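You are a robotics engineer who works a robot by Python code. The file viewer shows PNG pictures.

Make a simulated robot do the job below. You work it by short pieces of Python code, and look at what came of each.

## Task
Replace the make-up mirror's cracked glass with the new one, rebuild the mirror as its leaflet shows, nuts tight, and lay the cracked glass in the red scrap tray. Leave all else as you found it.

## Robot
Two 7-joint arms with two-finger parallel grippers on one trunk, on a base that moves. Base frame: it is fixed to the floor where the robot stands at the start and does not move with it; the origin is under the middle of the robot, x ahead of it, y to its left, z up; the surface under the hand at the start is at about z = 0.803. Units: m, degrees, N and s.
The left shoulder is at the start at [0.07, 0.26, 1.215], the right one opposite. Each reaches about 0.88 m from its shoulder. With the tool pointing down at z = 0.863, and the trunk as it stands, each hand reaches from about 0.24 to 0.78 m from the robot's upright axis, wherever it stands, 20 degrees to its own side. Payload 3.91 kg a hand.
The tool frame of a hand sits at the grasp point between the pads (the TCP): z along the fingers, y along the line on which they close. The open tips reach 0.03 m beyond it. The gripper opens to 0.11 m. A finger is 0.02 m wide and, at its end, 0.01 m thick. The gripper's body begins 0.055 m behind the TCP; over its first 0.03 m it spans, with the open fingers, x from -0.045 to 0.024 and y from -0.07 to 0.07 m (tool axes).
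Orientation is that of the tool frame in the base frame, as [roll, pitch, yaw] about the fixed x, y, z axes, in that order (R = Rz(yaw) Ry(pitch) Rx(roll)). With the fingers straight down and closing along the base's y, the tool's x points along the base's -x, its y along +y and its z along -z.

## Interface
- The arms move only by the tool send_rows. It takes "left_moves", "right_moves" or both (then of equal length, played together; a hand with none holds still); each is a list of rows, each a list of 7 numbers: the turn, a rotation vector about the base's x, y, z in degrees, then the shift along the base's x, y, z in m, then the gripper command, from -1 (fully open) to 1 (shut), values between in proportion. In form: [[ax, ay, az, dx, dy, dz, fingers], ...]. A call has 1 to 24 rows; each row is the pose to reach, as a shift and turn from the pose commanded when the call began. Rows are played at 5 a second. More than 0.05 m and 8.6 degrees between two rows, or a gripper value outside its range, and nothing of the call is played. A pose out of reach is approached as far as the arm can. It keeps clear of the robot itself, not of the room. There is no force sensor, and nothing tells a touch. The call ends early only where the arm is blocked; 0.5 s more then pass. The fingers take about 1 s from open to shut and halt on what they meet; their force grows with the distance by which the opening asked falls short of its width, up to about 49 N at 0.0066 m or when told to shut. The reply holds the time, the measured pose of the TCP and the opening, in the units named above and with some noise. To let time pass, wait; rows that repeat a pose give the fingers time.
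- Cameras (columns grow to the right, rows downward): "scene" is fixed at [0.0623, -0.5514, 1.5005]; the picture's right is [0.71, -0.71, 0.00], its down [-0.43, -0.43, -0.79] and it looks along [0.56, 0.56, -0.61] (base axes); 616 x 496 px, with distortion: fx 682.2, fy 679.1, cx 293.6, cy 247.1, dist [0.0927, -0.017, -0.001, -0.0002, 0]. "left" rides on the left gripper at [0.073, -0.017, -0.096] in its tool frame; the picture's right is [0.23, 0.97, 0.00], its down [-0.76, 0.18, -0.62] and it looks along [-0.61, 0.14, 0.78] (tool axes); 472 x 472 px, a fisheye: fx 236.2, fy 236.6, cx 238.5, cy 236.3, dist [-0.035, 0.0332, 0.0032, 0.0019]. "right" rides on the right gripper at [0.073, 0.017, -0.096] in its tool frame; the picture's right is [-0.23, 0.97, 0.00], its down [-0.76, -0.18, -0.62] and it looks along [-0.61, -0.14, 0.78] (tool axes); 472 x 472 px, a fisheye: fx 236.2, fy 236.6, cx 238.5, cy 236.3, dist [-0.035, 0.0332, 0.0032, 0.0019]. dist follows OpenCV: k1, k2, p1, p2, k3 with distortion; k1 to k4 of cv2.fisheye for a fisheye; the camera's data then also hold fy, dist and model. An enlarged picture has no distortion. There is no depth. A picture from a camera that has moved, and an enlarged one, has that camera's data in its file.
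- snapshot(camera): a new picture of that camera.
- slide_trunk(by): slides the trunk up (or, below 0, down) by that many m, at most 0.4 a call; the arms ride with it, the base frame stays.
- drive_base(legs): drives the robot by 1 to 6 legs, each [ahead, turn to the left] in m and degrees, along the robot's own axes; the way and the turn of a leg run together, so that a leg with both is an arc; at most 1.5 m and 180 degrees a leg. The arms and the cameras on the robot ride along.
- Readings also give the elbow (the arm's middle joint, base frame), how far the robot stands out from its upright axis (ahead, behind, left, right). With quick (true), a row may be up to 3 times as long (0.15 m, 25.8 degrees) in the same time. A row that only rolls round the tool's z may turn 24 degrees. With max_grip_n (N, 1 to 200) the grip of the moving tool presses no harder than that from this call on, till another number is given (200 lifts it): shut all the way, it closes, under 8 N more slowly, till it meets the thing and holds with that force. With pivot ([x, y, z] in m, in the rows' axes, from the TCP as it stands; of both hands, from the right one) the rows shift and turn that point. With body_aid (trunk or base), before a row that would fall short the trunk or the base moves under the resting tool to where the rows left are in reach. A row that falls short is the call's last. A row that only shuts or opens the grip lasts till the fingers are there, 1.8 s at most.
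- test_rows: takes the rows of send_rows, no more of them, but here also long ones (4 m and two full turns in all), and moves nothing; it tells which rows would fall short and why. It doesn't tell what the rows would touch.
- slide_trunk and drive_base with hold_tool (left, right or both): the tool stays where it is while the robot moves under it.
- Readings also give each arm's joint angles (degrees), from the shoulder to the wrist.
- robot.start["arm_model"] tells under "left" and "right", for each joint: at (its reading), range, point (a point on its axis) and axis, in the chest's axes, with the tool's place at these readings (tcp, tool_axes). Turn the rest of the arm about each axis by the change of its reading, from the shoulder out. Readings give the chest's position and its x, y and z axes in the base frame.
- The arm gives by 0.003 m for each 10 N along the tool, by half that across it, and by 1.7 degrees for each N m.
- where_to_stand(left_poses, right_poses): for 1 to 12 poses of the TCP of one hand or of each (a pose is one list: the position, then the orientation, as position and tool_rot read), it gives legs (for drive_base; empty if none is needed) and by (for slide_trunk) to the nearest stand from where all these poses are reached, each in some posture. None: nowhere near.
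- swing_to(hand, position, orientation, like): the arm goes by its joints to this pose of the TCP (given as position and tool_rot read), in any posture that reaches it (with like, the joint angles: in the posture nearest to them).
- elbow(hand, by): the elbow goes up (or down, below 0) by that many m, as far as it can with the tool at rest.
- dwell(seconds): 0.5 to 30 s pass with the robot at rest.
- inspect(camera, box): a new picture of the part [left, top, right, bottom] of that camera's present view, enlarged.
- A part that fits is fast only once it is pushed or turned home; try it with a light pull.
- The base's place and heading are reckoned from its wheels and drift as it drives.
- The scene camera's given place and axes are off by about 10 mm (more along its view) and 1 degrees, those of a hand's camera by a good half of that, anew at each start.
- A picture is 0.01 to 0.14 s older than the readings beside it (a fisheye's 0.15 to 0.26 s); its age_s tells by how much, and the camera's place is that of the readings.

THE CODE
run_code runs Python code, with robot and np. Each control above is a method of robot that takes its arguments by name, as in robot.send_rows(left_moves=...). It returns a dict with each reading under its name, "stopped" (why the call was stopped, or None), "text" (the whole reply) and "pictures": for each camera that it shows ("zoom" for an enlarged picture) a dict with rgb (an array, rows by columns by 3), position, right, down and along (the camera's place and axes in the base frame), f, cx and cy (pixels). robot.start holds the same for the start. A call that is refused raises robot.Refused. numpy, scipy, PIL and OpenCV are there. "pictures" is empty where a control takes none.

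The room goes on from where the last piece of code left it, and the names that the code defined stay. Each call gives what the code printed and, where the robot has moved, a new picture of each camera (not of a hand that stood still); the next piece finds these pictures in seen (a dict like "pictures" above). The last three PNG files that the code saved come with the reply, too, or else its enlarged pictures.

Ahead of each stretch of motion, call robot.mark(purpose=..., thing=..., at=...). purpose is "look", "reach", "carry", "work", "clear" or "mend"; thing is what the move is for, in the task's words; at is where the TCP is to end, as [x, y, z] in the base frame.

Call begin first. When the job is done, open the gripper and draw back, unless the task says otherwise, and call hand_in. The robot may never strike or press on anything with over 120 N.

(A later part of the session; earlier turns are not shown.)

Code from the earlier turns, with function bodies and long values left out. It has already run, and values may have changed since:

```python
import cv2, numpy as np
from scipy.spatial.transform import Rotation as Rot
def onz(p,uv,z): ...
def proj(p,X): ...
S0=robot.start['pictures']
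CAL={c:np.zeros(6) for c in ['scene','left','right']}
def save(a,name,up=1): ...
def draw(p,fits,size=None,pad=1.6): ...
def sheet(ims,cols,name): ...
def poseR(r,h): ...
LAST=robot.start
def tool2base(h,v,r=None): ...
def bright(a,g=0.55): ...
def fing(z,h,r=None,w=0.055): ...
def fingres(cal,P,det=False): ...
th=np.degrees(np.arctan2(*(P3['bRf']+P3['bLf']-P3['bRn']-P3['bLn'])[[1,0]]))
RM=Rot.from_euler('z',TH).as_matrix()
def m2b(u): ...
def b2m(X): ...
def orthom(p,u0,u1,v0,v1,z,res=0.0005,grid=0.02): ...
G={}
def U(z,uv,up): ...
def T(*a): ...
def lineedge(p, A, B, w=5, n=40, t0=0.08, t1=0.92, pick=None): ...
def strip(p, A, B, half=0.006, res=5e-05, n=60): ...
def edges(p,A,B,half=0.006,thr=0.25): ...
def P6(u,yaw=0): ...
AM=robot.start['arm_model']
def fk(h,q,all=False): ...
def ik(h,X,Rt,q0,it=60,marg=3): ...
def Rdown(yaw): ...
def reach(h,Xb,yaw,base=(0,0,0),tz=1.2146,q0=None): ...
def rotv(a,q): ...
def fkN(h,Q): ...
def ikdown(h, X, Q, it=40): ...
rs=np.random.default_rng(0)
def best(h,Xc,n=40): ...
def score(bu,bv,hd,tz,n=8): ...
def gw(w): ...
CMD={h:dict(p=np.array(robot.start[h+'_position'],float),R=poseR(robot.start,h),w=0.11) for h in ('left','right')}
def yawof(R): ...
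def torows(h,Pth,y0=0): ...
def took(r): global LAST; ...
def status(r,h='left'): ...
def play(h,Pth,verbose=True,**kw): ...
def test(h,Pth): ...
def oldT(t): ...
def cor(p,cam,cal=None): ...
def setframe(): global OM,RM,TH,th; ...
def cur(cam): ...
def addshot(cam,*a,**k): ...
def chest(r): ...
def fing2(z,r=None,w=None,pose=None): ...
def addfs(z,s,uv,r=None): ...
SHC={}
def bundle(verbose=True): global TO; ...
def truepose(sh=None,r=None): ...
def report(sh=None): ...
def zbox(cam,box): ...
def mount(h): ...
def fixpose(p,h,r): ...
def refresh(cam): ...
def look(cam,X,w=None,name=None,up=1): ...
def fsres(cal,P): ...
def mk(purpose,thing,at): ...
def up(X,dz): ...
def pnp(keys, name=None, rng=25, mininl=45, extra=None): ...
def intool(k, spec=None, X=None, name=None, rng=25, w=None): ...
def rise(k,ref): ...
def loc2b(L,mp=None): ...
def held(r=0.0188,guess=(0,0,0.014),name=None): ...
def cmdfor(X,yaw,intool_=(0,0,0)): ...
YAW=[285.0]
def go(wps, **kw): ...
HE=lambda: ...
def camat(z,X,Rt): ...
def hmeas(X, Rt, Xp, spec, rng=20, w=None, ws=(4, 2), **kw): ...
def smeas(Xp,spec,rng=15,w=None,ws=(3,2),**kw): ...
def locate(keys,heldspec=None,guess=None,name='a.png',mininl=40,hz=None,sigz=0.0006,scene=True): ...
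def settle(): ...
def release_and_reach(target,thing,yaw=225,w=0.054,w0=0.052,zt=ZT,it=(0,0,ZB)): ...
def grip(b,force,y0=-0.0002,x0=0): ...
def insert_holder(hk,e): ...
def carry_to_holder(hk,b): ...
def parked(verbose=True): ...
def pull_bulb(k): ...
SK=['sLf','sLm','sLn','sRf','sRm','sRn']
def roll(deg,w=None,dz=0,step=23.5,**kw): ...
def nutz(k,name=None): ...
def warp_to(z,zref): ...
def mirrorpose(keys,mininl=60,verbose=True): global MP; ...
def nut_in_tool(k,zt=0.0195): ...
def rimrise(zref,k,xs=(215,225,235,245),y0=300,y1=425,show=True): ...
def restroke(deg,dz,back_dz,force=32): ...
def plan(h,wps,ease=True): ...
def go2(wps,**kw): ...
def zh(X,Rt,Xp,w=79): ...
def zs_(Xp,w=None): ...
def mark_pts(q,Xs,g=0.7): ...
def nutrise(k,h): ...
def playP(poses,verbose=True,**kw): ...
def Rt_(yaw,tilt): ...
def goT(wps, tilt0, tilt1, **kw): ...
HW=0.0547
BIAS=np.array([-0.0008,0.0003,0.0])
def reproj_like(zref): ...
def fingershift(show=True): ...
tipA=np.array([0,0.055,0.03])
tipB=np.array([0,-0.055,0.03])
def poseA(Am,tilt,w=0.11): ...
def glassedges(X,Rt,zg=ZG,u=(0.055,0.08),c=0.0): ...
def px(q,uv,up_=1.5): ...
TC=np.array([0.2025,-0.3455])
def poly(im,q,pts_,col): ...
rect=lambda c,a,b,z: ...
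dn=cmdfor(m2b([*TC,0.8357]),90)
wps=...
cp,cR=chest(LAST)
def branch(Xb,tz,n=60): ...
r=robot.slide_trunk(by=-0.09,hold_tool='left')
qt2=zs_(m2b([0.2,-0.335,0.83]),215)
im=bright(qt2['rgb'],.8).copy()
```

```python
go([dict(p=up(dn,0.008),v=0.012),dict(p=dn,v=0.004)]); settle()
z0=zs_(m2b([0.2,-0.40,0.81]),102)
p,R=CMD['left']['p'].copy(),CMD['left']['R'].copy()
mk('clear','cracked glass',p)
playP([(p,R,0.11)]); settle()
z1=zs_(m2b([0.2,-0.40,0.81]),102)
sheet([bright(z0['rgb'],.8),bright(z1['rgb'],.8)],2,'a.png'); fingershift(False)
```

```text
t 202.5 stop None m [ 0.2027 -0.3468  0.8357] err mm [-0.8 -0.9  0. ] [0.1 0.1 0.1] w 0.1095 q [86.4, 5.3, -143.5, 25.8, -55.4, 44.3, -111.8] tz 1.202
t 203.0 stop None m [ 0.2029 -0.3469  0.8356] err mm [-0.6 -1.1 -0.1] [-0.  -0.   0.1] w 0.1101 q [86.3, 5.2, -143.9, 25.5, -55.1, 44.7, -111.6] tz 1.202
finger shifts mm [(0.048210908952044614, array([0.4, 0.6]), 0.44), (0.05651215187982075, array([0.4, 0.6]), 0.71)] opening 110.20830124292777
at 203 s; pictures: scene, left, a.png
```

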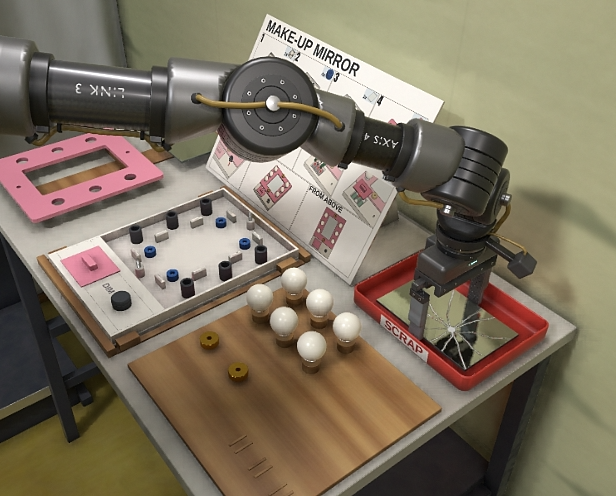

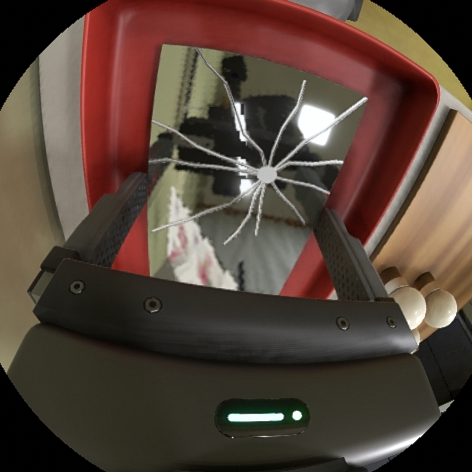

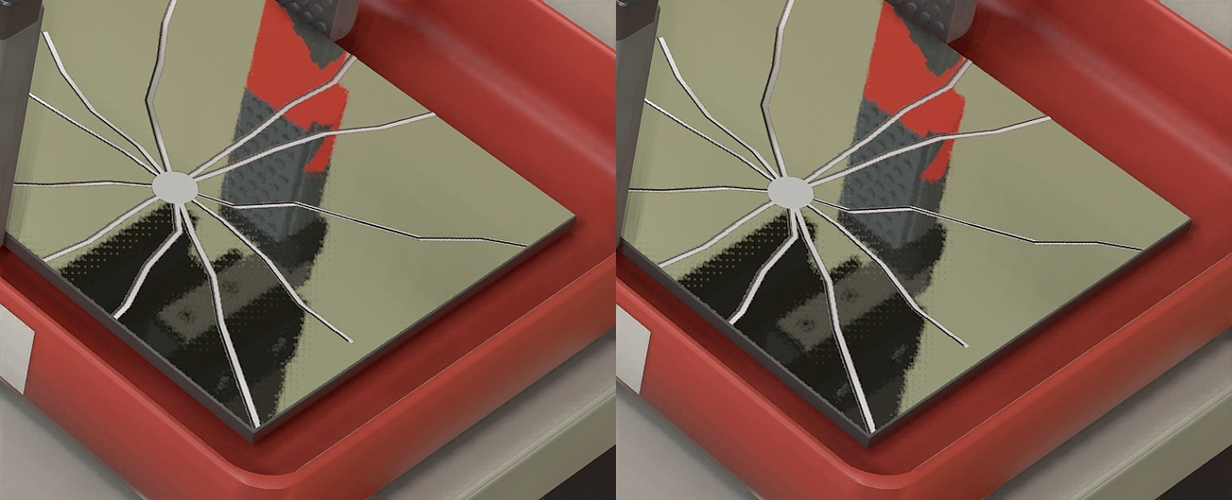

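```python
ql=fixpose(dict(G['l_gl']),'left',robot.start); ql['old']=True; ql=cor(ql,'left',CAL['left']+SHC['left0']); qs=cor(G['s_gl'],'scene')
for z in (0.8255,0.826):
  for nm,q in (('s',qs),('l',ql)):
    print(z,nm,'near',edges(q,[0.102,0.35,z],[0.102,0.38,z],0.002),edges(q,[0.102,0.24,z],[0.102,0.27,z],0.002),'far',edges(q,[0.211,0.35,z],[0.211,0.38,z],0.002),'right',edges(q,[0.11,0.225,z],[0.15,0.225,z],0.002),'left',edges(q,[0.12,0.395,z],[0.19,0.395,z],0.002))
ZN_=0.8259; NC=np.array([0.1564,0.310]); 
YAW[0]=90.0
B_h=m2b([NC[0]-HW-0.002,NC[1],ZN_+0.005]); hov=B_h-Rt_(270,-4)@tipB-RM@BIAS; print(b2m(hov))
p=CMD['left']['p'].copy()
wps=[dict(p=up(p,0.008),v=0.004),dict(p=[p[0],p[1],0.90],v=0.025,b=0.015),dict(p=m2b([0.07,-0.34,0.915]),yaw=105,b=0.06),dict(p=m2b([0.015,-0.15,0.915]),yaw=150,b=0.08),dict(p=m2b([0.015,0.13,0.90]),yaw=215,b=0.08),dict(p=m2b([0.07,0.30,0.895]),yaw=255,b=0.05),dict(p=[hov[0],hov[1],0.89],yaw=270,v=0.035,b=0.012),dict(p=hov,v=0.01)]
go(wps,dry=True)
```

```text
0.8255 s near [(102.8, 1.5), (102.25, 5.1), (101.55, 3.1)] [(102.25, 3.0), (101.45, 4.3)] far [(211.35, 5.0), (210.7, 1.3)] right [(225.6, 4.1), (226.8, 1.5)] left [(395.65, 3.4)]
0.8255 l near [(102.0, 3.1)] [(101.75, 3.0)] far [(211.6, 1.2)] right [(224.6, 5.0), (225.35, 4.8)] left [(394.2, 1.5), (395.05, 2.7)]
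0.826 s near [(102.4, 1.5), (101.85, 5.1), (101.15, 3.1)] [(101.9, 3.0), (101.1, 4.3)] far [(210.9, 5.0), (210.25, 1.3)] right [(224.9, 4.0), (226.2, 1.9)] left [(394.8, 3.4)]
0.826 l near [(101.6, 3.1)] [(101.35, 2.9)] far [(211.05, 1.2)] right [(224.55, 5.1), (225.3, 4.8)] left [(393.95, 1.6), (394.75, 2.7)]
[0.1533 0.3097 0.8647]
31 rows
every row is in reach
at 203 s; pictures: scene
```

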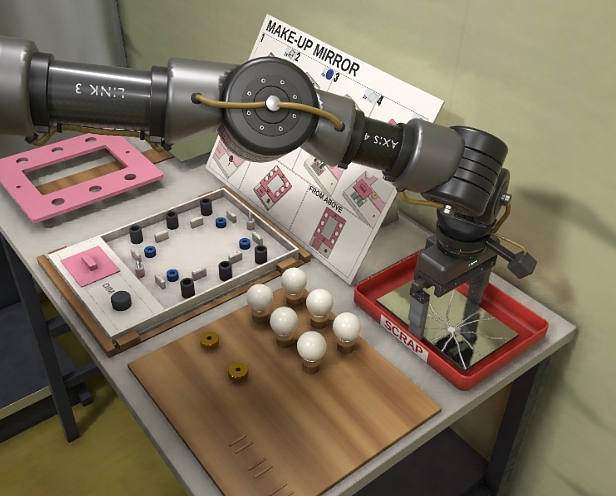

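```python
ZN_=0.8260; NC=np.array([0.1562,0.3098])
A_h=m2b([NC[0]-HW-0.002,NC[1],ZN_+0.005]); hov=A_h-Rt_(90,4)@tipA-RM@BIAS; print(b2m(hov),(Rt_(90,0)@[0,1,0])@RM)
wps=[dict(p=[p[0],p[1],0.90],v=0.03,b=0.015),dict(p=m2b([0.06,-0.335,0.915]),v=0.049,b=0.06),dict(p=m2b([0.03,-0.1,0.915]),v=0.049,b=0.08),dict(p=m2b([0.06,0.30,0.895]),v=0.049,b=0.06),dict(p=[hov[0],hov[1],0.888],v=0.04,b=0.012),dict(p=hov,v=0.012)]
Pth=plan('left',[dict(p=up(p,0.009),v=0.004)]+wps); print(len(Pth))
txt=robot.test_rows(left_moves=torows('left',Pth[np.linspace(0,len(Pth)-1,24).round().astype(int)]))['text']; print(txt)
assert 'every row' in txt
mk('clear','cracked glass',up(p,0.009))
go([dict(p=up(p,0.009),v=0.004)],ease=False); settle()
z2=zs_(m2b([0.2,-0.40,0.81]),102); dif=np.abs(z2['rgb'][330:480,150:330].astype(float)-z1['rgb'][330:480,150:330]).mean(); print('glass corner change',dif)
save(bright(z2['rgb'],.8),'a.png')
```

```text
[0.1531 0.3095 0.8648] [-1.  0.  0.]
26
every row is in reach
t 204.0 stop None m [ 0.2036 -0.346   0.844 ] err mm [ 0.2 -0.3 -0.7] [-0.  -0.   0.1] w 0.1101 q [87.6, 5.7, -142.6, 27.1, -56.5, 43.6, -112.3] tz 1.202
glass corner change 10.042814814814815
at 204 s; pictures: scene, left, a.png
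```

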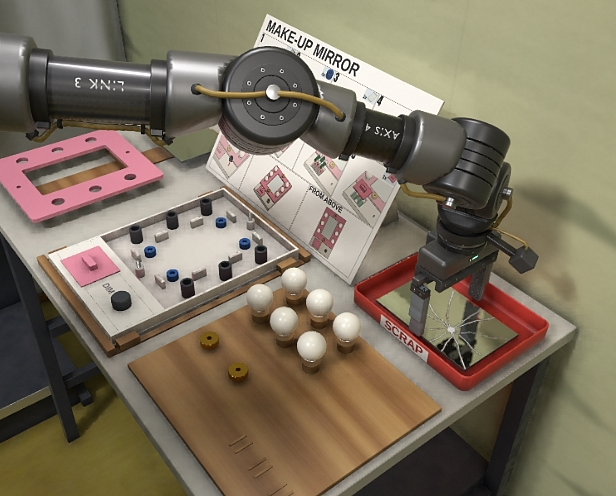

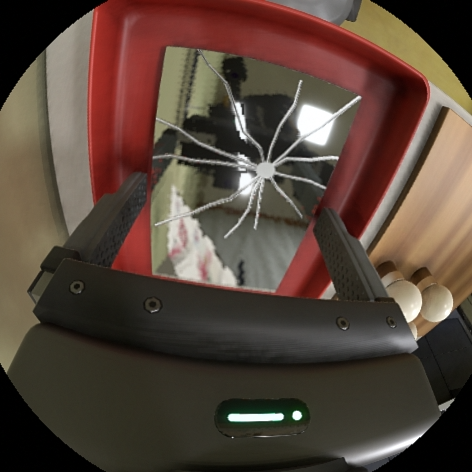

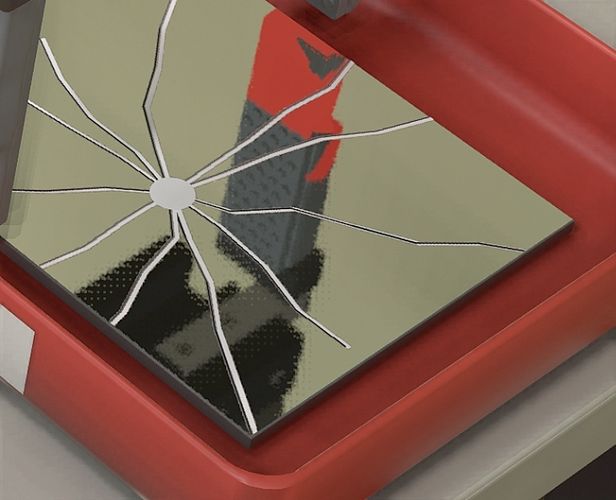

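```python
mk('reach','new glass',hov)
goT(wps,0,4); settle()
def glasspose(X,Rt,C,axis,zg,verbose=True):
    # edges of a glass (centre C in table axes; axis = 0 long along u, 1 long along v) from hand and scene cameras
    out={}
    def P(l,s): return [C[0]+l,C[1]+s,zg] if axis==0 else [C[0]+s,C[1]+l,zg]
    for nm,A,B in [('s-a',P(-0.08,-HW),P(-0.055,-HW)),('s-b',P(0.055,-HW),P(0.08,-HW)),('s+a',P(-0.08,HW),P(-0.055,HW)),('s+b',P(0.055,HW),P(0.08,HW)),('e-',P(-0.0848,-0.02),P(-0.0848,0.02)),('e+',P(0.0848,-0.02),P(0.0848,0.02))]:
        mid=m2b((np.array(A)+B)/2); c=proj(camat(cur('left'),X,Rt),mid); h=None
        if c[1]<262+0.12*c[0] and np.hypot(c[0]-238,c[1]-236)<250: h=sorted(edges(zh(X,Rt,mid,79),A,B,0.0035,.25),key=lambda a:-a[1])[:3]
        s=sorted(edges(zs_(mid,80),A,B,0.0035,.25),key=lambda a:-a[1])[:3]
        out[nm]=(h,s)
        if verbose: print(nm,'hand',h,'scene',s)
    return out
X,Rt,_=locate(SK); print('tip A',b2m(X+Rt@tipA)*1e3,'tip B',b2m(X+Rt@tipB)*1e3)
glasspose(X,Rt,NC,1,ZN_)
q=zs_(m2b([0.156,0.31,0.835]),100); save(mark_pts(q,[X+Rt@np.array([a*0.0097,b*0.0559,0.03]) for a in (1,-1) for b in (1,-1)]),'b.png',1.6)
```

```text
t 210.5 stop None m [0.1536 0.3103 0.865 ] err mm [0.7 0.7 0.2] [-0.1  0.   0.1] w 0.1101 q [-58.9, 105.5, 3.4, 53.9, -38.5, 35.3, -156.4] tz 1.207
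loc []    true-cmd [-0.8  0.3  0. ] rot [0. 0. 0.] held None
tip A [ 99.5 309.8 831. ] tip B [209.232  309.8    838.6732]
s-a hand [(100.5, 19.0)] scene [(98.7, 4.4), (101.9, 4.3), (101.1, 3.3)]
s-b hand [(100.75, 20.1)] scene [(98.55, 15.6), (101.8, 4.0)]
s+a hand [(209.5, 15.6), (209.85, 10.4)] scene [(207.95, 1.0), (210.9, 0.7), (209.4, 0.5)]
s+b hand [(210.2, 15.3), (209.85, 9.1)] scene [(210.9, 9.1)]
e- hand [(225.65, 10.1), (225.3, 5.8)] scene [(224.8, 2.4), (226.05, 1.1)]
e+ hand [(394.75, 6.5)] scene [(394.6, 5.3)]
at 211 s; pictures: scene, left, b.png
```

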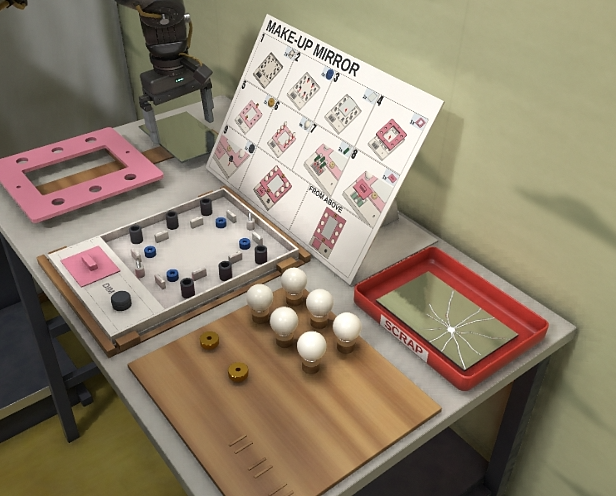

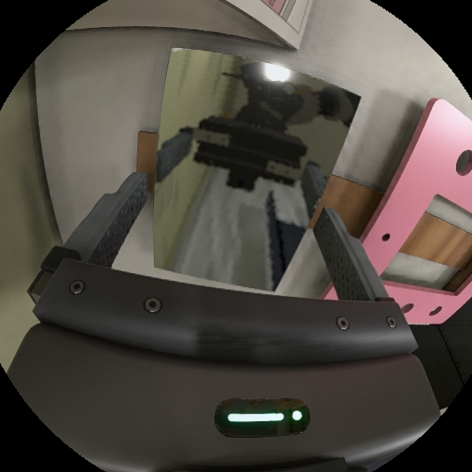

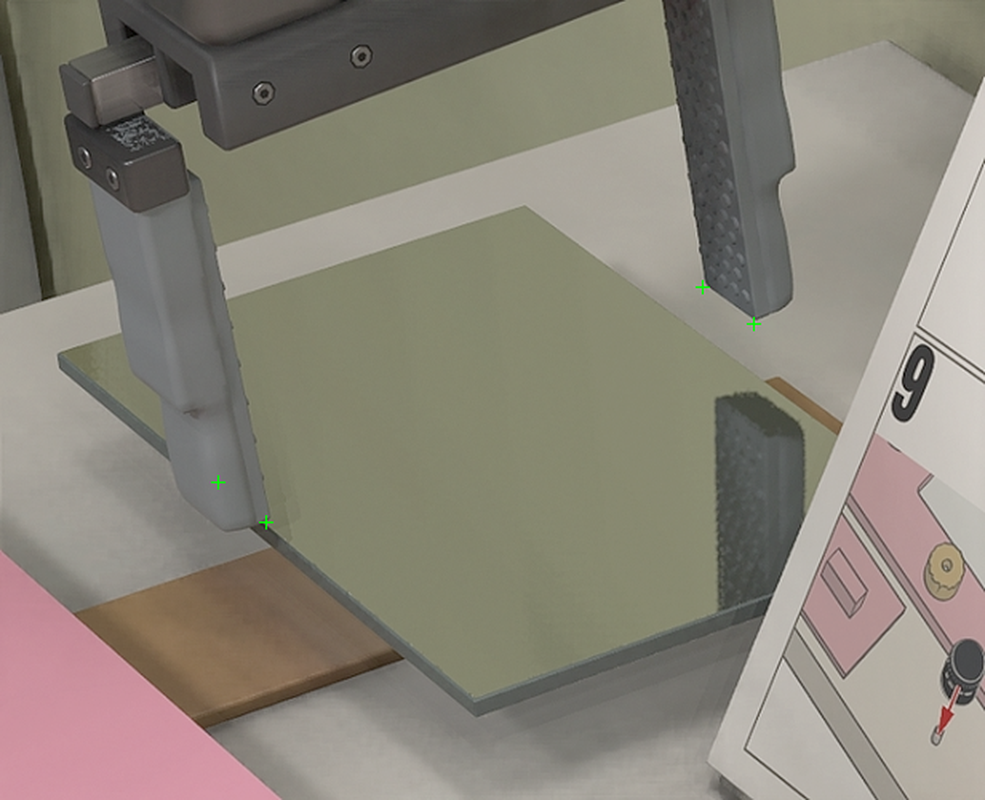

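```python
A=b2m(X+Rt@tipA); Ac=b2m(CMD['left']['p']+CMD['left']['R']@tipA); off=A-Ac
YAW[0]=89.87; v=0.3101
mk('reach','new glass',poseA([0.1008,v,ZN_-0.0047],0)[0])
playP([poseA([0.0988,v,ZN_+0.002],4),poseA([0.0987,v,ZN_-0.002],4),poseA([0.0995,v,ZN_-0.0044],4),poseA([0.1003,v,ZN_-0.0047],3.7),poseA([0.1008,v,ZN_-0.0047],3.35),poseA([0.1009,v,ZN_-0.0047],3.3)]); settle()
def inhand(zt=None,zg=None):
    # glass edges in the tool frame (mm), from the hand camera; zg = height of the glass's top
    X0=CMD['left']['p']+RM@BIAS; R0=CMD['left']['R']; return X0,R0
X,Rt=inhand(); print('tip A',b2m(X+Rt@tipA)*1e3,'tip B',b2m(X+Rt@tipB)*1e3)
glasspose(X,Rt,NC,1,ZN_)
qa=zh(X,Rt,m2b([0.1015,0.305,ZN_]),50); qb=zh(X,Rt,m2b([0.211,0.305,ZN_]),50)
sheet([bright(qb['rgb'],.6),bright(qa['rgb'],.6)],2,'a.png')
q=zs_(m2b([0.156,0.31,0.835]),100); save(mark_pts(q,[X+Rt@np.array([a*0.0097,b*0.0559,0.03]) for a in (1,-1) for b in (1,-1)]),'b.png',1.6)
```

```text
t 211.9 stop None m [0.1546 0.309  0.8554] err mm [-0.3 -0.7  1. ] [ 0.2 -0.2 -0.2] w 0.1101 q [-59.8, 108.2, -4.3, 55.0, -28.8, 38.0, -149.0] tz 1.2014
tip A [100.9 310.1 821.3] tip B [210.7173 309.8508 827.632 ]
s-a hand [(101.95, 19.2)] scene [(101.9, 4.3), (98.7, 4.3), (101.1, 3.2)]
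s-b hand [(101.85, 19.1)] scene [(98.55, 15.8)]
s+a hand [(211.25, 16.6), (211.55, 11.3)] scene [(208.0, 1.0), (210.95, 0.8), (209.95, 0.5)]
s+b hand [(210.9, 17.3), (210.55, 9.4)] scene [(210.9, 8.9)]
e- hand [(224.9, 9.2), (224.55, 6.0)] scene [(224.8, 2.6), (226.1, 0.9)]
e+ hand None scene [(394.6, 5.3)]
at 212 s; pictures: scene, left, a.png, b.png
```

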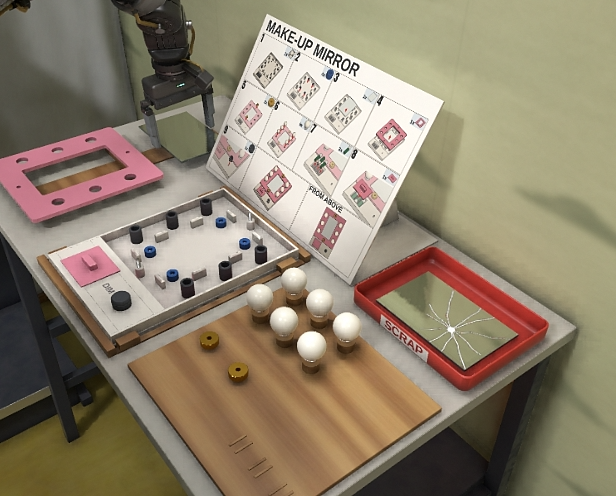

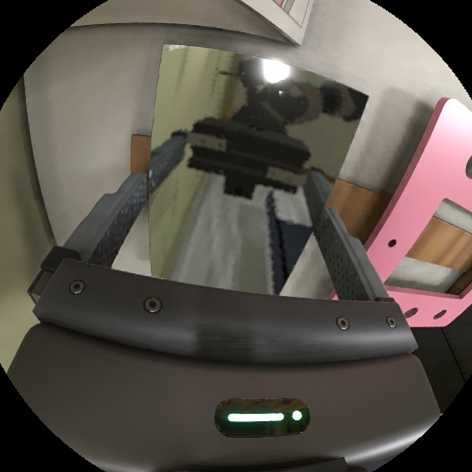

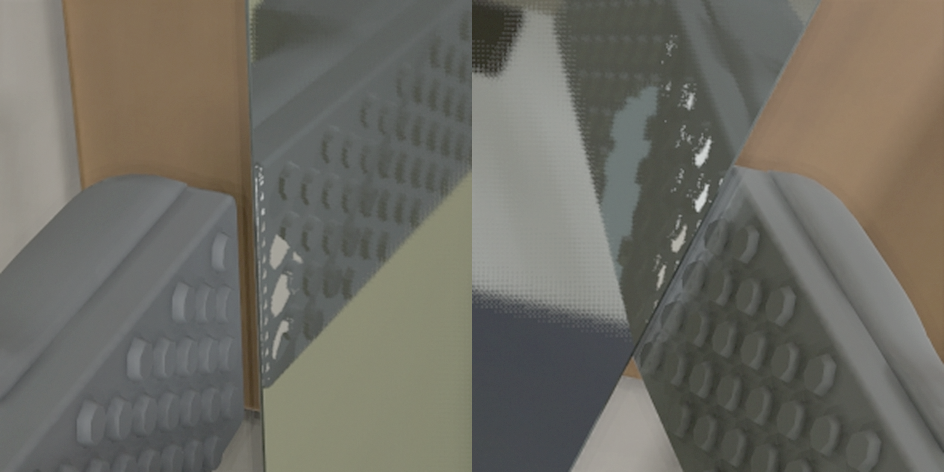

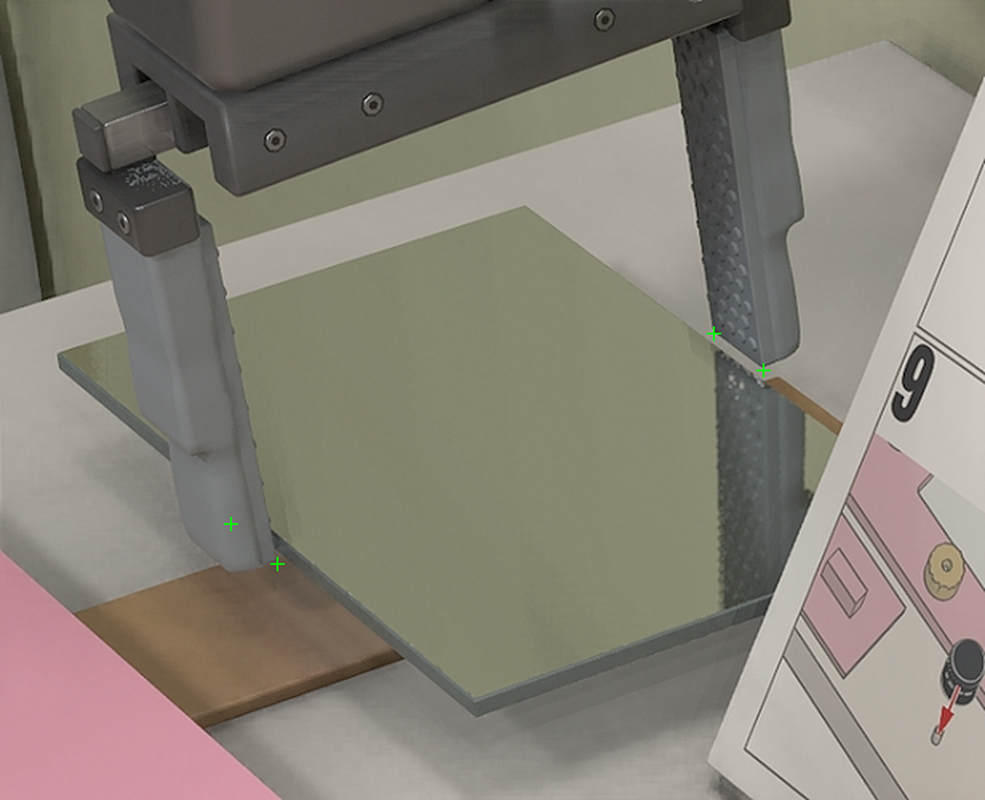

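```python
YAW[0]=89.95; v=0.3098
playP([poseA([0.1016,v,ZN_-0.0047],3.2),poseA([0.1021,v,ZN_-0.0047],3.1),poseA([0.1021,v,ZN_-0.0047],3.1)]); settle()
X,Rt=inhand(); print('tip A',b2m(X+Rt@tipA)*1e3,'tip B',b2m(X+Rt@tipB)*1e3)
glasspose(X,Rt,NC,1,ZN_)
qa=zh(X,Rt,m2b([0.1015,0.305,ZN_]),50); qb=zh(X,Rt,m2b([0.211,0.305,ZN_]),50)
sheet([bright(qb['rgb'],.6),bright(qa['rgb'],.6)],2,'a.png')
```

```text
t 212.5 stop None m [0.1564 0.3093 0.8544] err mm [ 0.2 -0.2  0.2] [-0.2 -0.1  0.2] w 0.1101 q [-61.7, 108.5, -3.4, 53.7, -28.2, 39.6, -148.2] tz 1.2014
tip A [102.1 309.8 821.3] tip B [211.939  309.7041 827.2487]
s-a hand [(102.55, 20.3)] scene [(99.55, 4.3), (102.75, 4.1), (101.95, 3.2)]
s-b hand [(102.65, 19.0)] scene [(99.2, 15.5), (102.5, 4.0)]
s+a hand [(211.5, 16.5), (211.8, 10.5)] scene [(208.0, 0.9), (210.9, 0.7), (209.45, 0.5)]
s+b hand [(212.25, 18.5), (211.9, 11.0)] scene [(211.6, 8.8)]
e- hand [(224.5, 9.8), (224.2, 6.7)] scene [(224.9, 2.7), (226.15, 1.0)]
e+ hand None scene [(394.7, 4.9)]
at 213 s; pictures: scene, a.png
```

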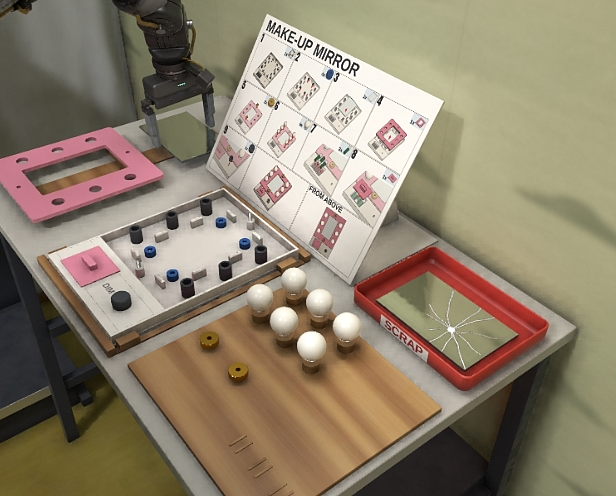

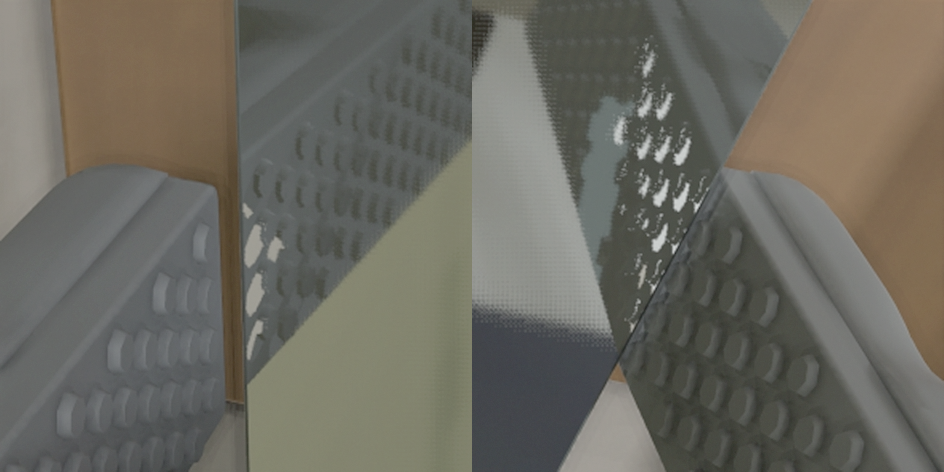

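```python
v=0.3096
playP([poseA([0.1024,v,ZN_-0.0047],2.5),poseA([0.1027,v,ZN_-0.0047],1.8),poseA([0.1028,v,ZN_-0.0047],0.9),poseA([0.1028,v,ZN_-0.0047],0.1),poseA([0.1027,v,ZN_-0.0047],0)]); settle()
X,Rt=inhand(); print('tip A',b2m(X+Rt@tipA)*1e3,'tip B',b2m(X+Rt@tipB)*1e3)
glasspose(X,Rt,NC+[0.0015,0],1,ZN_)
qa=zh(X,Rt,m2b([0.103,0.305,ZN_]),50); qb=zh(X,Rt,m2b([0.212,0.305,ZN_]),50)
sheet([bright(qb['rgb'],.6),bright(qa['rgb'],.6)],2,'a.png')
q=zs_(m2b([0.156,0.31,0.835]),100); save(mark_pts(q,[X+Rt@np.array([a*0.0097,b*0.0559,0.03]) for a in (1,-1) for b in (1,-1)]),'b.png',1.6)
```

```text
t 214.0 stop None m [0.1574 0.3067 0.8552] err mm [-1.5 -2.3  3.9] [-0.2 -0.7  0.3] w 0.1101 q [-67.1, 112.3, -10.0, 51.9, -15.3, 45.4, -137.1] tz 1.2064
tip A [102.7 309.6 821.3] tip B [212.7   309.504 821.3  ]
s-a hand [(103.0, 18.3)] scene [(101.35, 5.8), (103.6, 4.0), (106.3, 2.5)]
s-b hand [(102.65, 17.9)] scene [(103.25, 16.3)]
s+a hand [(211.7, 16.5), (212.0, 10.6)] scene [(211.1, 0.6), (209.5, 0.4), (212.75, 0.2)]
s+b hand [(212.15, 15.7), (211.85, 9.3)] scene [(211.7, 8.3)]
e- hand [(225.75, 9.8), (225.4, 4.3)] scene [(226.8, 1.2), (222.4, 0.8), (225.7, 0.3)]
e+ hand None scene [(397.2, 1.3)]
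at 214 s; pictures: scene, a.png, b.png
```

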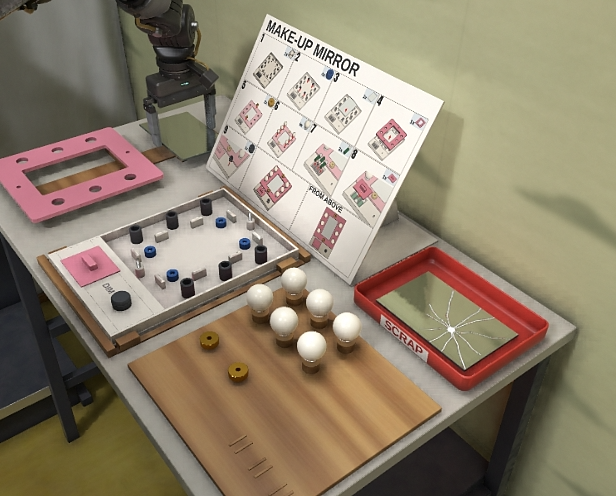

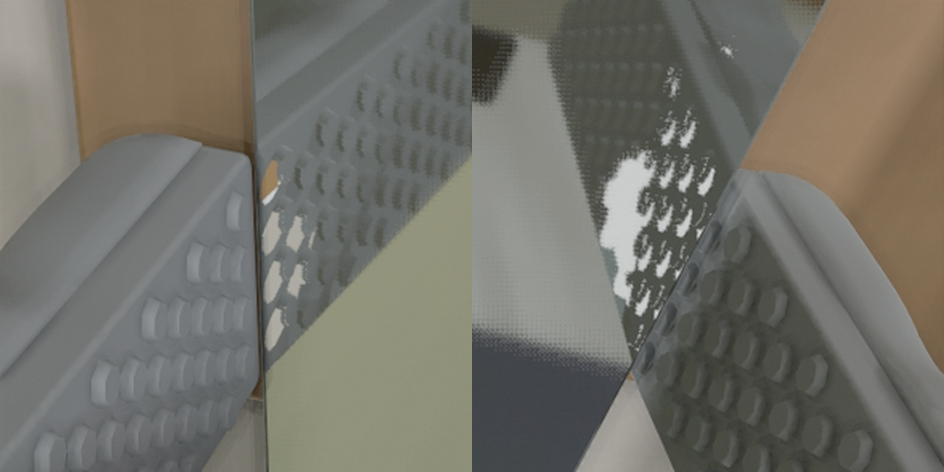

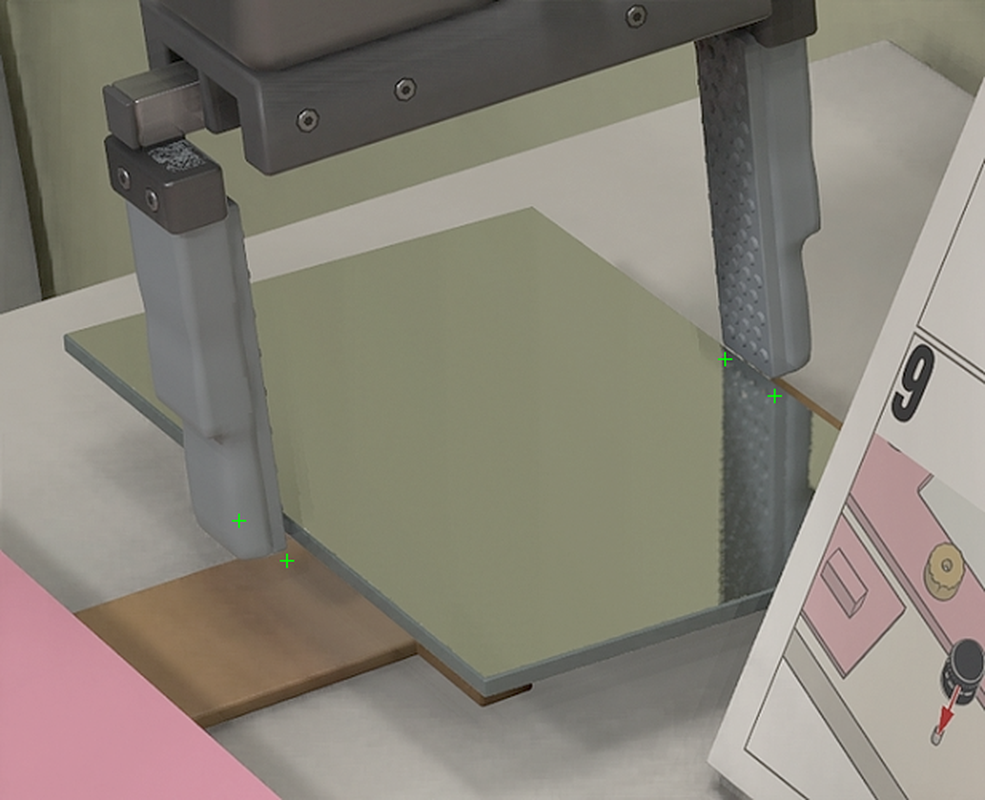

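```python
mk('mend','new glass',poseA([0.1015,v,ZN_-0.0047],4)[0])
playP([poseA([0.1025,v,ZN_-0.0045],1.2),poseA([0.1022,v,ZN_-0.0045],2.4),poseA([0.1016,v,ZN_-0.0045],3.4),poseA([0.1012,v,ZN_-0.0045],4)]); settle()
print(LAST['text'])
X,Rt=inhand(); print('tip A',b2m(X+Rt@tipA)*1e3,'tip B',b2m(X+Rt@tipB)*1e3)
glasspose(X,Rt,NC+[0.0012,0],1,ZN_)
q=zs_(m2b([0.156,0.31,0.835]),100); save(mark_pts(q,[X+Rt@np.array([a*0.0097,b*0.0559,0.03]) for a in (1,-1) for b in (1,-1)]),'b.png',1.6)
```

```text
t 215.3 stop None m [0.1536 0.3089 0.8562] err mm [-1.2 -0.2  0.9] [-0.1 -0.2  0.3] w 0.1101 q [-58.0, 110.4, -14.5, 58.0, -16.6, 38.6, -139.3] tz 1.2064
time_s: 215.3
left_position: [0.7745, 0.437, 0.8562]
left_tool_rot: [-175.8, -0.1, -98.2]
left_gripper_width: 0.1101
left_joint angles: [-58.0, 110.4, -14.5, 58.0, -16.6, 38.6, -139.3]
left_elbow: [0.5454, 0.3517, 1.2463]
right_position: [0.0121, -0.504, 0.924]
right_tool_rot: [-179.9, 0.1, 100.4]
right_gripper_width: 0.1099
right_joint angles: [114.1, 63.2, -127.9, 141.6, -71.7, -5.8, -156.2]
right_elbow: [-0.1806, -0.6139, 1.2654]
left joints allow a turn about the tool's z of: [60.0, -330.0]
trunk travel left (down, up): [-0.714, 0.226]
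robot x, y, heading: [0.0031, 0.0004, -39.4]
stands out: [0.391, 0.284, 0.878, 0.66]
chest position: [0.0012, -0.0003, 1.2064]
chest axes: [[0.7692, -0.6391, -0.0002], [0.6391, 0.7692, -0.0002], [0.0003, 0.0, 1.0]]
tip A [101.2 309.6 821.5] tip B [210.932  309.5042 829.1732]
s-a hand [(105.55, 18.7)] scene [(104.1, 4.2), (100.85, 3.9), (103.25, 2.8)]
s-b hand [(105.35, 17.6)] scene [(100.3, 15.1), (103.55, 4.7)]
s+a hand [(213.75, 15.3), (214.05, 10.4)] scene [(211.0, 0.7), (209.35, 0.4), (214.05, 0.2)]
s+b hand [(214.3, 16.6), (214.0, 8.7)] scene [(212.4, 8.8)]
e- hand [(225.35, 9.7), (225.0, 6.3)] scene [(224.7, 2.7)]
e+ hand None scene [(394.6, 5.8)]
at 215 s; pictures: scene, left, b.png
```

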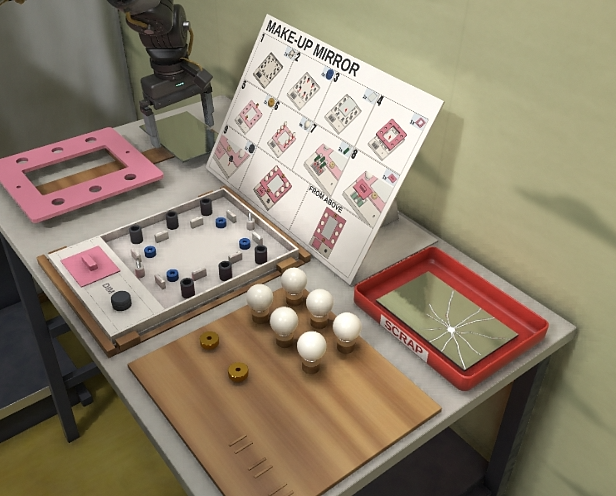

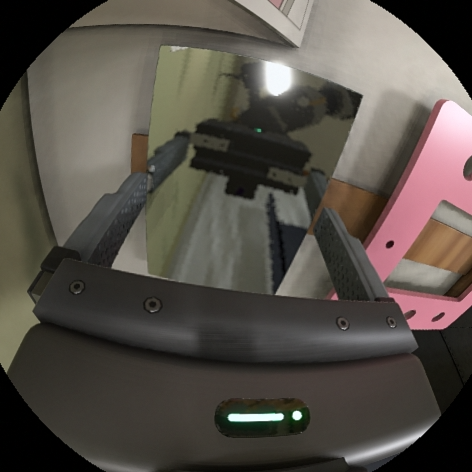

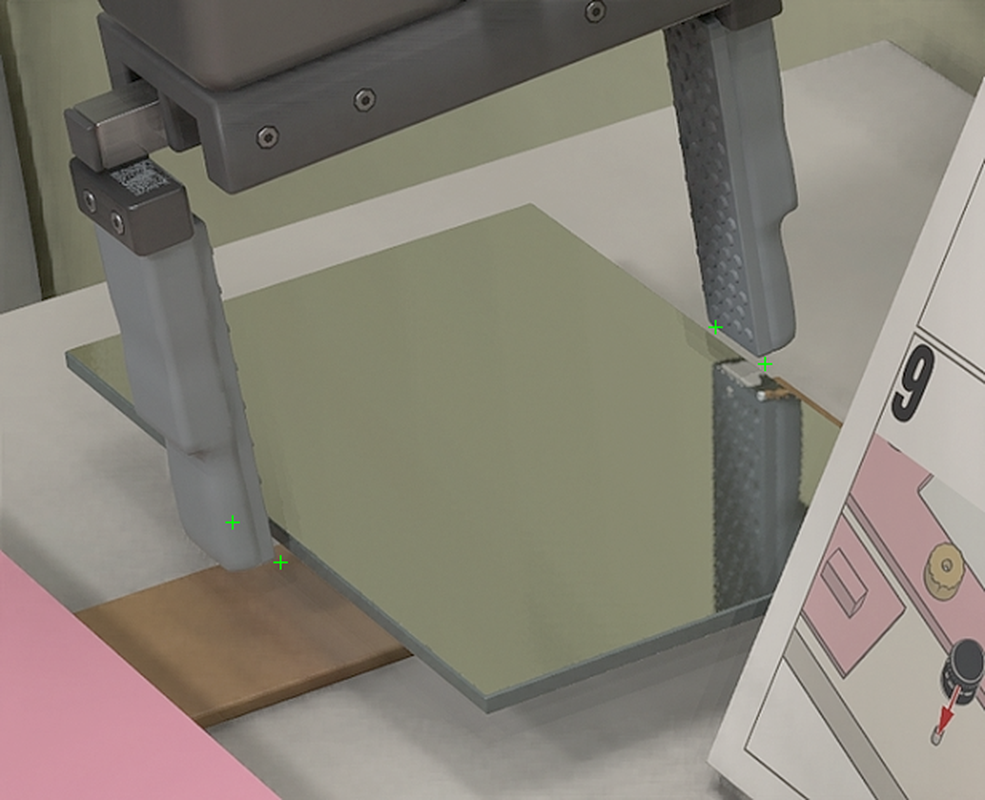

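```python
cp,cR=chest(LAST); qn=np.array(LAST['left_joint angles'])
def simswing(qs,c,tgt,R,seed):
    q,e,el=ik('left',cR.T@(tgt-c),cR.T@R,seed); print('end',q.round(0),round(e,5))
    for t in np.linspace(0,1,9):
        x,Rt,P,A=fk('left',qs+(q-qs)*t,True); print('   ',b2m(c+cR@x).round(3),((cR@Rt[:,2])@RM).round(2),'yaw',round((yawof(cR@Rt)-th)%360),b2m(c+cR@P[5]).round(2))
    return q
start=m2b([0.11,0.31,0.90]); qs,e,_=ik('left',cR.T@(start-cp),cR.T@Rt_(90,1.5),qn); print(qs.round(0),e)
q=simswing(qs,cp+[0,0,0.05],m2b([0.11,0.31,0.925]),Rt_(90,1.5),[85,72,-127,40,-60,30,-140])
for tz in (1.256,):
    for t in (0,1.5):
        qq,e,_=ik('left',cR.T@(m2b([0.158,0.31,0.851])-[cp[0],cp[1],tz]),cR.T@Rt_(90,t),q); print(qq.round(0),e)
```

```text
[ -32.  112.  -34.   71.  -24.   36. -144.] 8.703394101824132e-05
end [ 116.   85. -144.   59.  -66.   14. -169.] 0.02922
    [0.11 0.31 0.95] [ 0.03 -0.   -1.  ] yaw 90 [0.11 0.31 1.14]
    [0.085 0.361 0.961] [ 0.08  0.03 -1.  ] yaw 96 [0.07 0.36 1.15]
    [0.057 0.39  0.947] [ 0.09  0.03 -1.  ] yaw 102 [0.04 0.38 1.14]
    [0.037 0.395 0.919] [ 0.07  0.01 -1.  ] yaw 105 [0.02 0.39 1.11]
    [0.03  0.381 0.888] [ 0.05 -0.02 -1.  ] yaw 105 [0.02 0.38 1.08]
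    [0.038 0.355 0.867] [ 0.03 -0.04 -1.  ] yaw 104 [0.03 0.36 1.06]
    [0.059 0.327 0.861] [ 0.01 -0.04 -1.  ] yaw 101 [0.06 0.34 1.05]
    [0.087 0.305 0.876] [ 0.01 -0.02 -1.  ] yaw 97 [0.09 0.31 1.07]
    [0.117 0.295 0.912] [ 0.02  0.03 -1.  ] yaw 93 [0.11 0.29 1.1 ]
[  80.   69. -144.   35.  -39.   44. -159.] 9.293209114598624e-05
[  82.   71. -143.   38.  -38.   41. -159.] 3.7204637292643304e-05
at 215 s; pictures: none, as the robot has not moved
```

```python
start=m2b([0.14,0.31,0.885]); qs,e,_=ik('left',cR.T@(start-cp),cR.T@Rt_(90,4),qn); print(qs.round(0),e)
for dz in (0.06,0.08):
  for tg in ([0.14,0.31,0.93],[0.14,0.31,0.95]):
    mg,qb=branch(m2b(tg),cp[2]+dz,120); print(dz,tg,mg,qb)
    q=simswing(qs,cp+[0,0,dz],m2b(tg),Rt_(270,0),np.r_[qb,20])
```

```text
[ -43.  111.  -25.   64.  -21.   37. -143.] 6.0043523872234303e-05
0.06 [0.14, 0.31, 0.93] 17 [  96.   77. -130.   41.  -67.   26.]
end [  98.   77. -134.   42.  -65.   27.    1.] 4e-05
    [0.14  0.31  0.945] [ 0.07 -0.   -1.  ] yaw 90 [0.13 0.31 1.13]
    [0.112 0.373 0.962] [ 0.11  0.04 -0.99] yaw 119 [0.09 0.36 1.15]
    [0.078 0.411 0.952] [ 0.11  0.05 -0.99] yaw 146 [0.06 0.4  1.14]
    [0.051 0.421 0.924] [ 0.08  0.03 -1.  ] yaw 171 [0.04 0.42 1.11]
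    [0.039 0.41  0.892] [ 0.04 -0.01 -1.  ] yaw 194 [0.03 0.41 1.08]
    [0.046 0.383 0.868] [ 0.01 -0.04 -1.  ] yaw 215 [0.04 0.39 1.06]
    [0.069 0.352 0.864] [-0.01 -0.06 -1.  ] yaw 233 [0.07 0.36 1.05]
    [0.103 0.325 0.884] [-0.02 -0.04 -1.  ] yaw 252 [0.11 0.33 1.07]
    [0.14 0.31 0.93] [ 0.  0. -1.] yaw 270 [0.14 0.31 1.12]
0.06 [0.14, 0.31, 0.95] 13 [ 103.   78. -134.   41.  -70.   25.]
end [ 106.   78. -138.   42.  -69.   26.   -1.] 6e-05
    [0.14  0.31  0.945] [ 0.07 -0.   -1.  ] yaw 90 [0.13 0.31 1.13]
    [0.112 0.374 0.965] [ 0.11  0.05 -0.99] yaw 119 [0.09 0.37 1.15]
    [0.077 0.412 0.954] [ 0.11  0.05 -0.99] yaw 146 [0.06 0.4  1.14]
    [0.05  0.421 0.926] [ 0.08  0.03 -1.  ] yaw 172 [0.03 0.42 1.12]
    [0.04  0.407 0.894] [ 0.04 -0.01 -1.  ] yaw 194 [0.03 0.41 1.08]
    [0.048 0.379 0.873] [ 0.01 -0.05 -1.  ] yaw 215 [0.05 0.39 1.06]
    [0.073 0.348 0.873] [-0.02 -0.06 -1.  ] yaw 233 [0.08 0.36 1.06]
    [0.106 0.322 0.898] [-0.02 -0.04 -1.  ] yaw 251 [0.11 0.33 1.09]
    [0.14 0.31 0.95] [-0. -0. -1.] yaw 270 [0.14 0.31 1.14]
0.08 [0.14, 0.31, 0.93] 21 [  89.   77. -126.   40.  -63.   28.]
end [  91.   77. -131.   41.  -62.   29.    3.] 4e-05
    [0.14  0.31  0.965] [ 0.07 -0.   -1.  ] yaw 90 [0.13 0.31 1.15]
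    [0.112 0.372 0.98 ] [ 0.1   0.04 -0.99] yaw 118 [0.09 0.36 1.17]
    [0.078 0.41  0.969] [ 0.1   0.05 -0.99] yaw 146 [0.06 0.4  1.16]
    [0.051 0.422 0.94 ] [ 0.08  0.03 -1.  ] yaw 171 [0.04 0.42 1.13]
    [0.038 0.412 0.908] [ 0.04 -0.01 -1.  ] yaw 194 [0.03 0.41 1.1 ]
    [0.044 0.387 0.882] [ 0.01 -0.04 -1.  ] yaw 215 [0.04 0.4  1.07]
    [0.066 0.357 0.874] [-0.01 -0.06 -1.  ] yaw 234 [0.07 0.37 1.06]
    [0.1   0.329 0.889] [-0.02 -0.04 -1.  ] yaw 252 [0.1  0.34 1.08]
    [0.14 0.31 0.93] [-0. -0. -1.] yaw 270 [0.14 0.31 1.12]
0.08 [0.14, 0.31, 0.95] 17 [  95.   78. -129.   40.  -67.   26.]
end [  98.   77. -133.   41.  -66.   27.    1.] 4e-05
    [0.14  0.31  0.965] [ 0.07 -0.   -1.  ] yaw 90 [0.13 0.31 1.15]
    [0.113 0.373 0.983] [ 0.11  0.04 -0.99] yaw 118 [0.09 0.36 1.17]
    [0.079 0.411 0.972] [ 0.11  0.05 -0.99] yaw 146 [0.06 0.4  1.16]
    [0.052 0.422 0.945] [ 0.08  0.03 -1.  ] yaw 171 [0.04 0.42 1.13]
    [0.04  0.41  0.913] [ 0.05 -0.01 -1.  ] yaw 194 [0.03 0.41 1.1 ]
    [0.047 0.384 0.89 ] [ 0.01 -0.04 -1.  ] yaw 215 [0.04 0.39 1.08]
    [0.07  0.353 0.885] [-0.01 -0.06 -1.  ] yaw 234 [0.07 0.36 1.07]
    [0.103 0.326 0.904] [-0.02 -0.04 -1.  ] yaw 252 [0.11 0.33 1.09]
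    [0.14 0.31 0.95] [ 0.  0. -1.] yaw 270 [0.14 0.31 1.14]
at 215 s; pictures: none, as the robot has not moved
```

```python
l0=fixpose(dict(S0['left']),'left',robot.start); l0['old']=True; l0=cor(l0,'left'); sc=cor(cur('scene'),'scene')
for uv in [(402,231),(440,262),(460,180)]:
    for z in (0.6,0.8,0.9,1.0,1.1): X_=onz(l0,uv,z); print(uv,b2m(X_).round(3),proj(sc,X_).round(0))
a=robot.inspect(camera='scene',box=[0,0,250,200])['pictures']['zoom']; save(bright(a['rgb'],0.7),'a.png',1.3)
```

```text
(402, 231) [-0.003  0.941  0.6  ] [ 16. 132.]
(402, 231) [-0.065  0.685  0.8  ] [  6. 105.]
(402, 231) [-0.096  0.557  0.9  ] [-0. 87.]
(402, 231) [-0.127  0.429  1.   ] [-9. 63.]
(402, 231) [-0.158  0.301  1.1  ] [-19.  32.]
(440, 262) [0.035 1.366 0.6  ] [-24.  72.]
(440, 262) [-0.04   0.963  0.8  ] [-25.  59.]
(440, 262) [-0.078  0.762  0.9  ] [-26.  50.]
(440, 262) [-0.115  0.561  1.   ] [-27.  37.]
(440, 262) [-0.153  0.359  1.1  ] [-29.  19.]
(460, 180) [-0.302  1.047  0.6  ] [-124.  149.]
(460, 180) [-0.261  0.754  0.8  ] [-104.  117.]
(460, 180) [-0.24   0.608  0.9  ] [-90.  96.]
(460, 180) [-0.22   0.462  1.   ] [-74.  69.]
(460, 180) [-0.199  0.315  1.1  ] [-52.  35.]
at 215 s; pictures: a.png
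```

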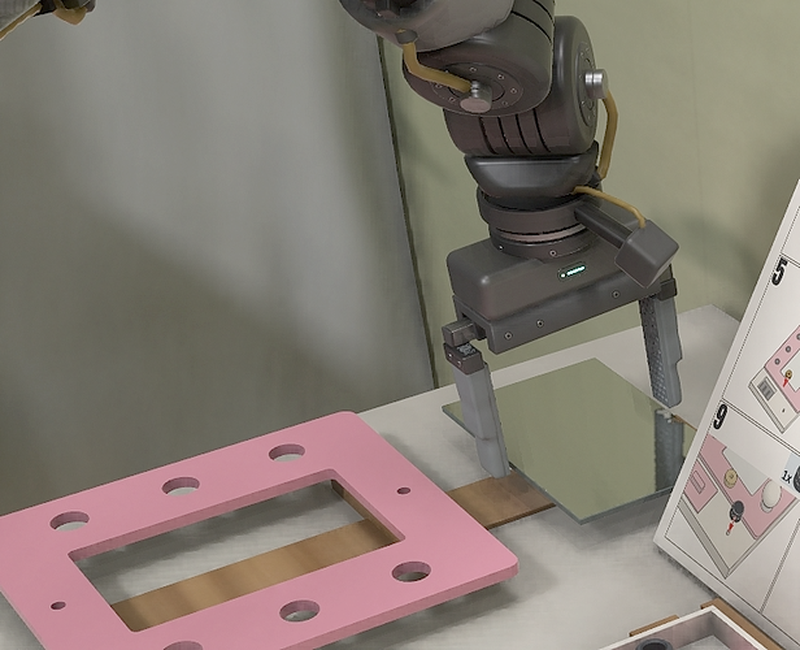

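```python
p=CMD['left']['p'].copy(); tgt=m2b([0.14,0.31,0.95])
q,e,el=ik('left',cR.T@(tgt-(cp+[0,0,0.08])),cR.T@Rt_(270,0),[95,78,-129,40,-67,26,1]); print(q.round(0),e)
mk('mend','new glass',tgt)
goT([dict(p=up(p,0.012),v=0.006,b=0.004),dict(p=m2b([0.14,0.31,0.90]),v=0.02)],4,4)
r=robot.slide_trunk(by=0.08); took(r); print(b2m(r['left_position']),r['left_joint angles'])
eul=Rot.from_matrix(Rt_(270,0)).as_euler('xyz',degrees=True)
r=robot.swing_to(hand='left',position=[float(a) for a in tgt],orientation=[float(a) for a in eul],like=[float(a) for a in q]); took(r)
CMD['left'].update(p=tgt.copy(),R=Rt_(270,0)); YAW[0]=270.0; status(r); settle()
X,Rt=inhand(); glasspose(X,Rt,NC+[0.0016,0],1,ZN_);
```

```text
[  95.   78. -129.   40.  -67.   26.   -1.] 4.9317165595684384e-05
t 216.8 stop None m [0.1385 0.3093 0.9015] err mm [-1.6 -0.5  1.5] [-0.1 -0.2  0.3] w 0.1101 q [-38.7, 112.3, -28.8, 65.4, -21.2, 37.5, -142.2] tz 1.2069
[0.1387 0.3087 0.9808] [-37.8, 112.6, -29.6, 65.7, -21.4, 37.7, -142.2]
t 223.2 stop None m [0.1395 0.3093 0.9503] err mm [-0.6 -0.7  0.3] [-0.2 -0.1  0.2] w 0.1101 q [92.5, 77.6, -122.8, 38.3, -70.3, 24.0, -3.7] tz 1.2817
s-a hand [(103.35, 12.2)] scene [(100.85, 4.0), (104.05, 3.8), (103.25, 3.1)]
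s-b hand [(102.0, 6.6), (102.5, 4.7)] scene [(100.3, 14.5), (103.6, 4.5)]
s+a hand [(213.1, 10.4), (213.55, 3.5)] scene [(210.95, 0.6), (209.55, 0.5), (214.4, 0.2)]
s+b hand [(211.95, 12.6), (212.35, 4.2)] scene [(212.4, 9.8)]
e- hand [(225.15, 6.5)] scene [(224.7, 2.6), (225.85, 2.2)]
e+ hand [(394.85, 7.7), (397.5, 2.2), (395.9, 2.0)] scene [(394.65, 5.2)]
at 223 s; pictures: scene, right, left, 880_zoom.png, 881_zoom.png, 882_zoom.png
```

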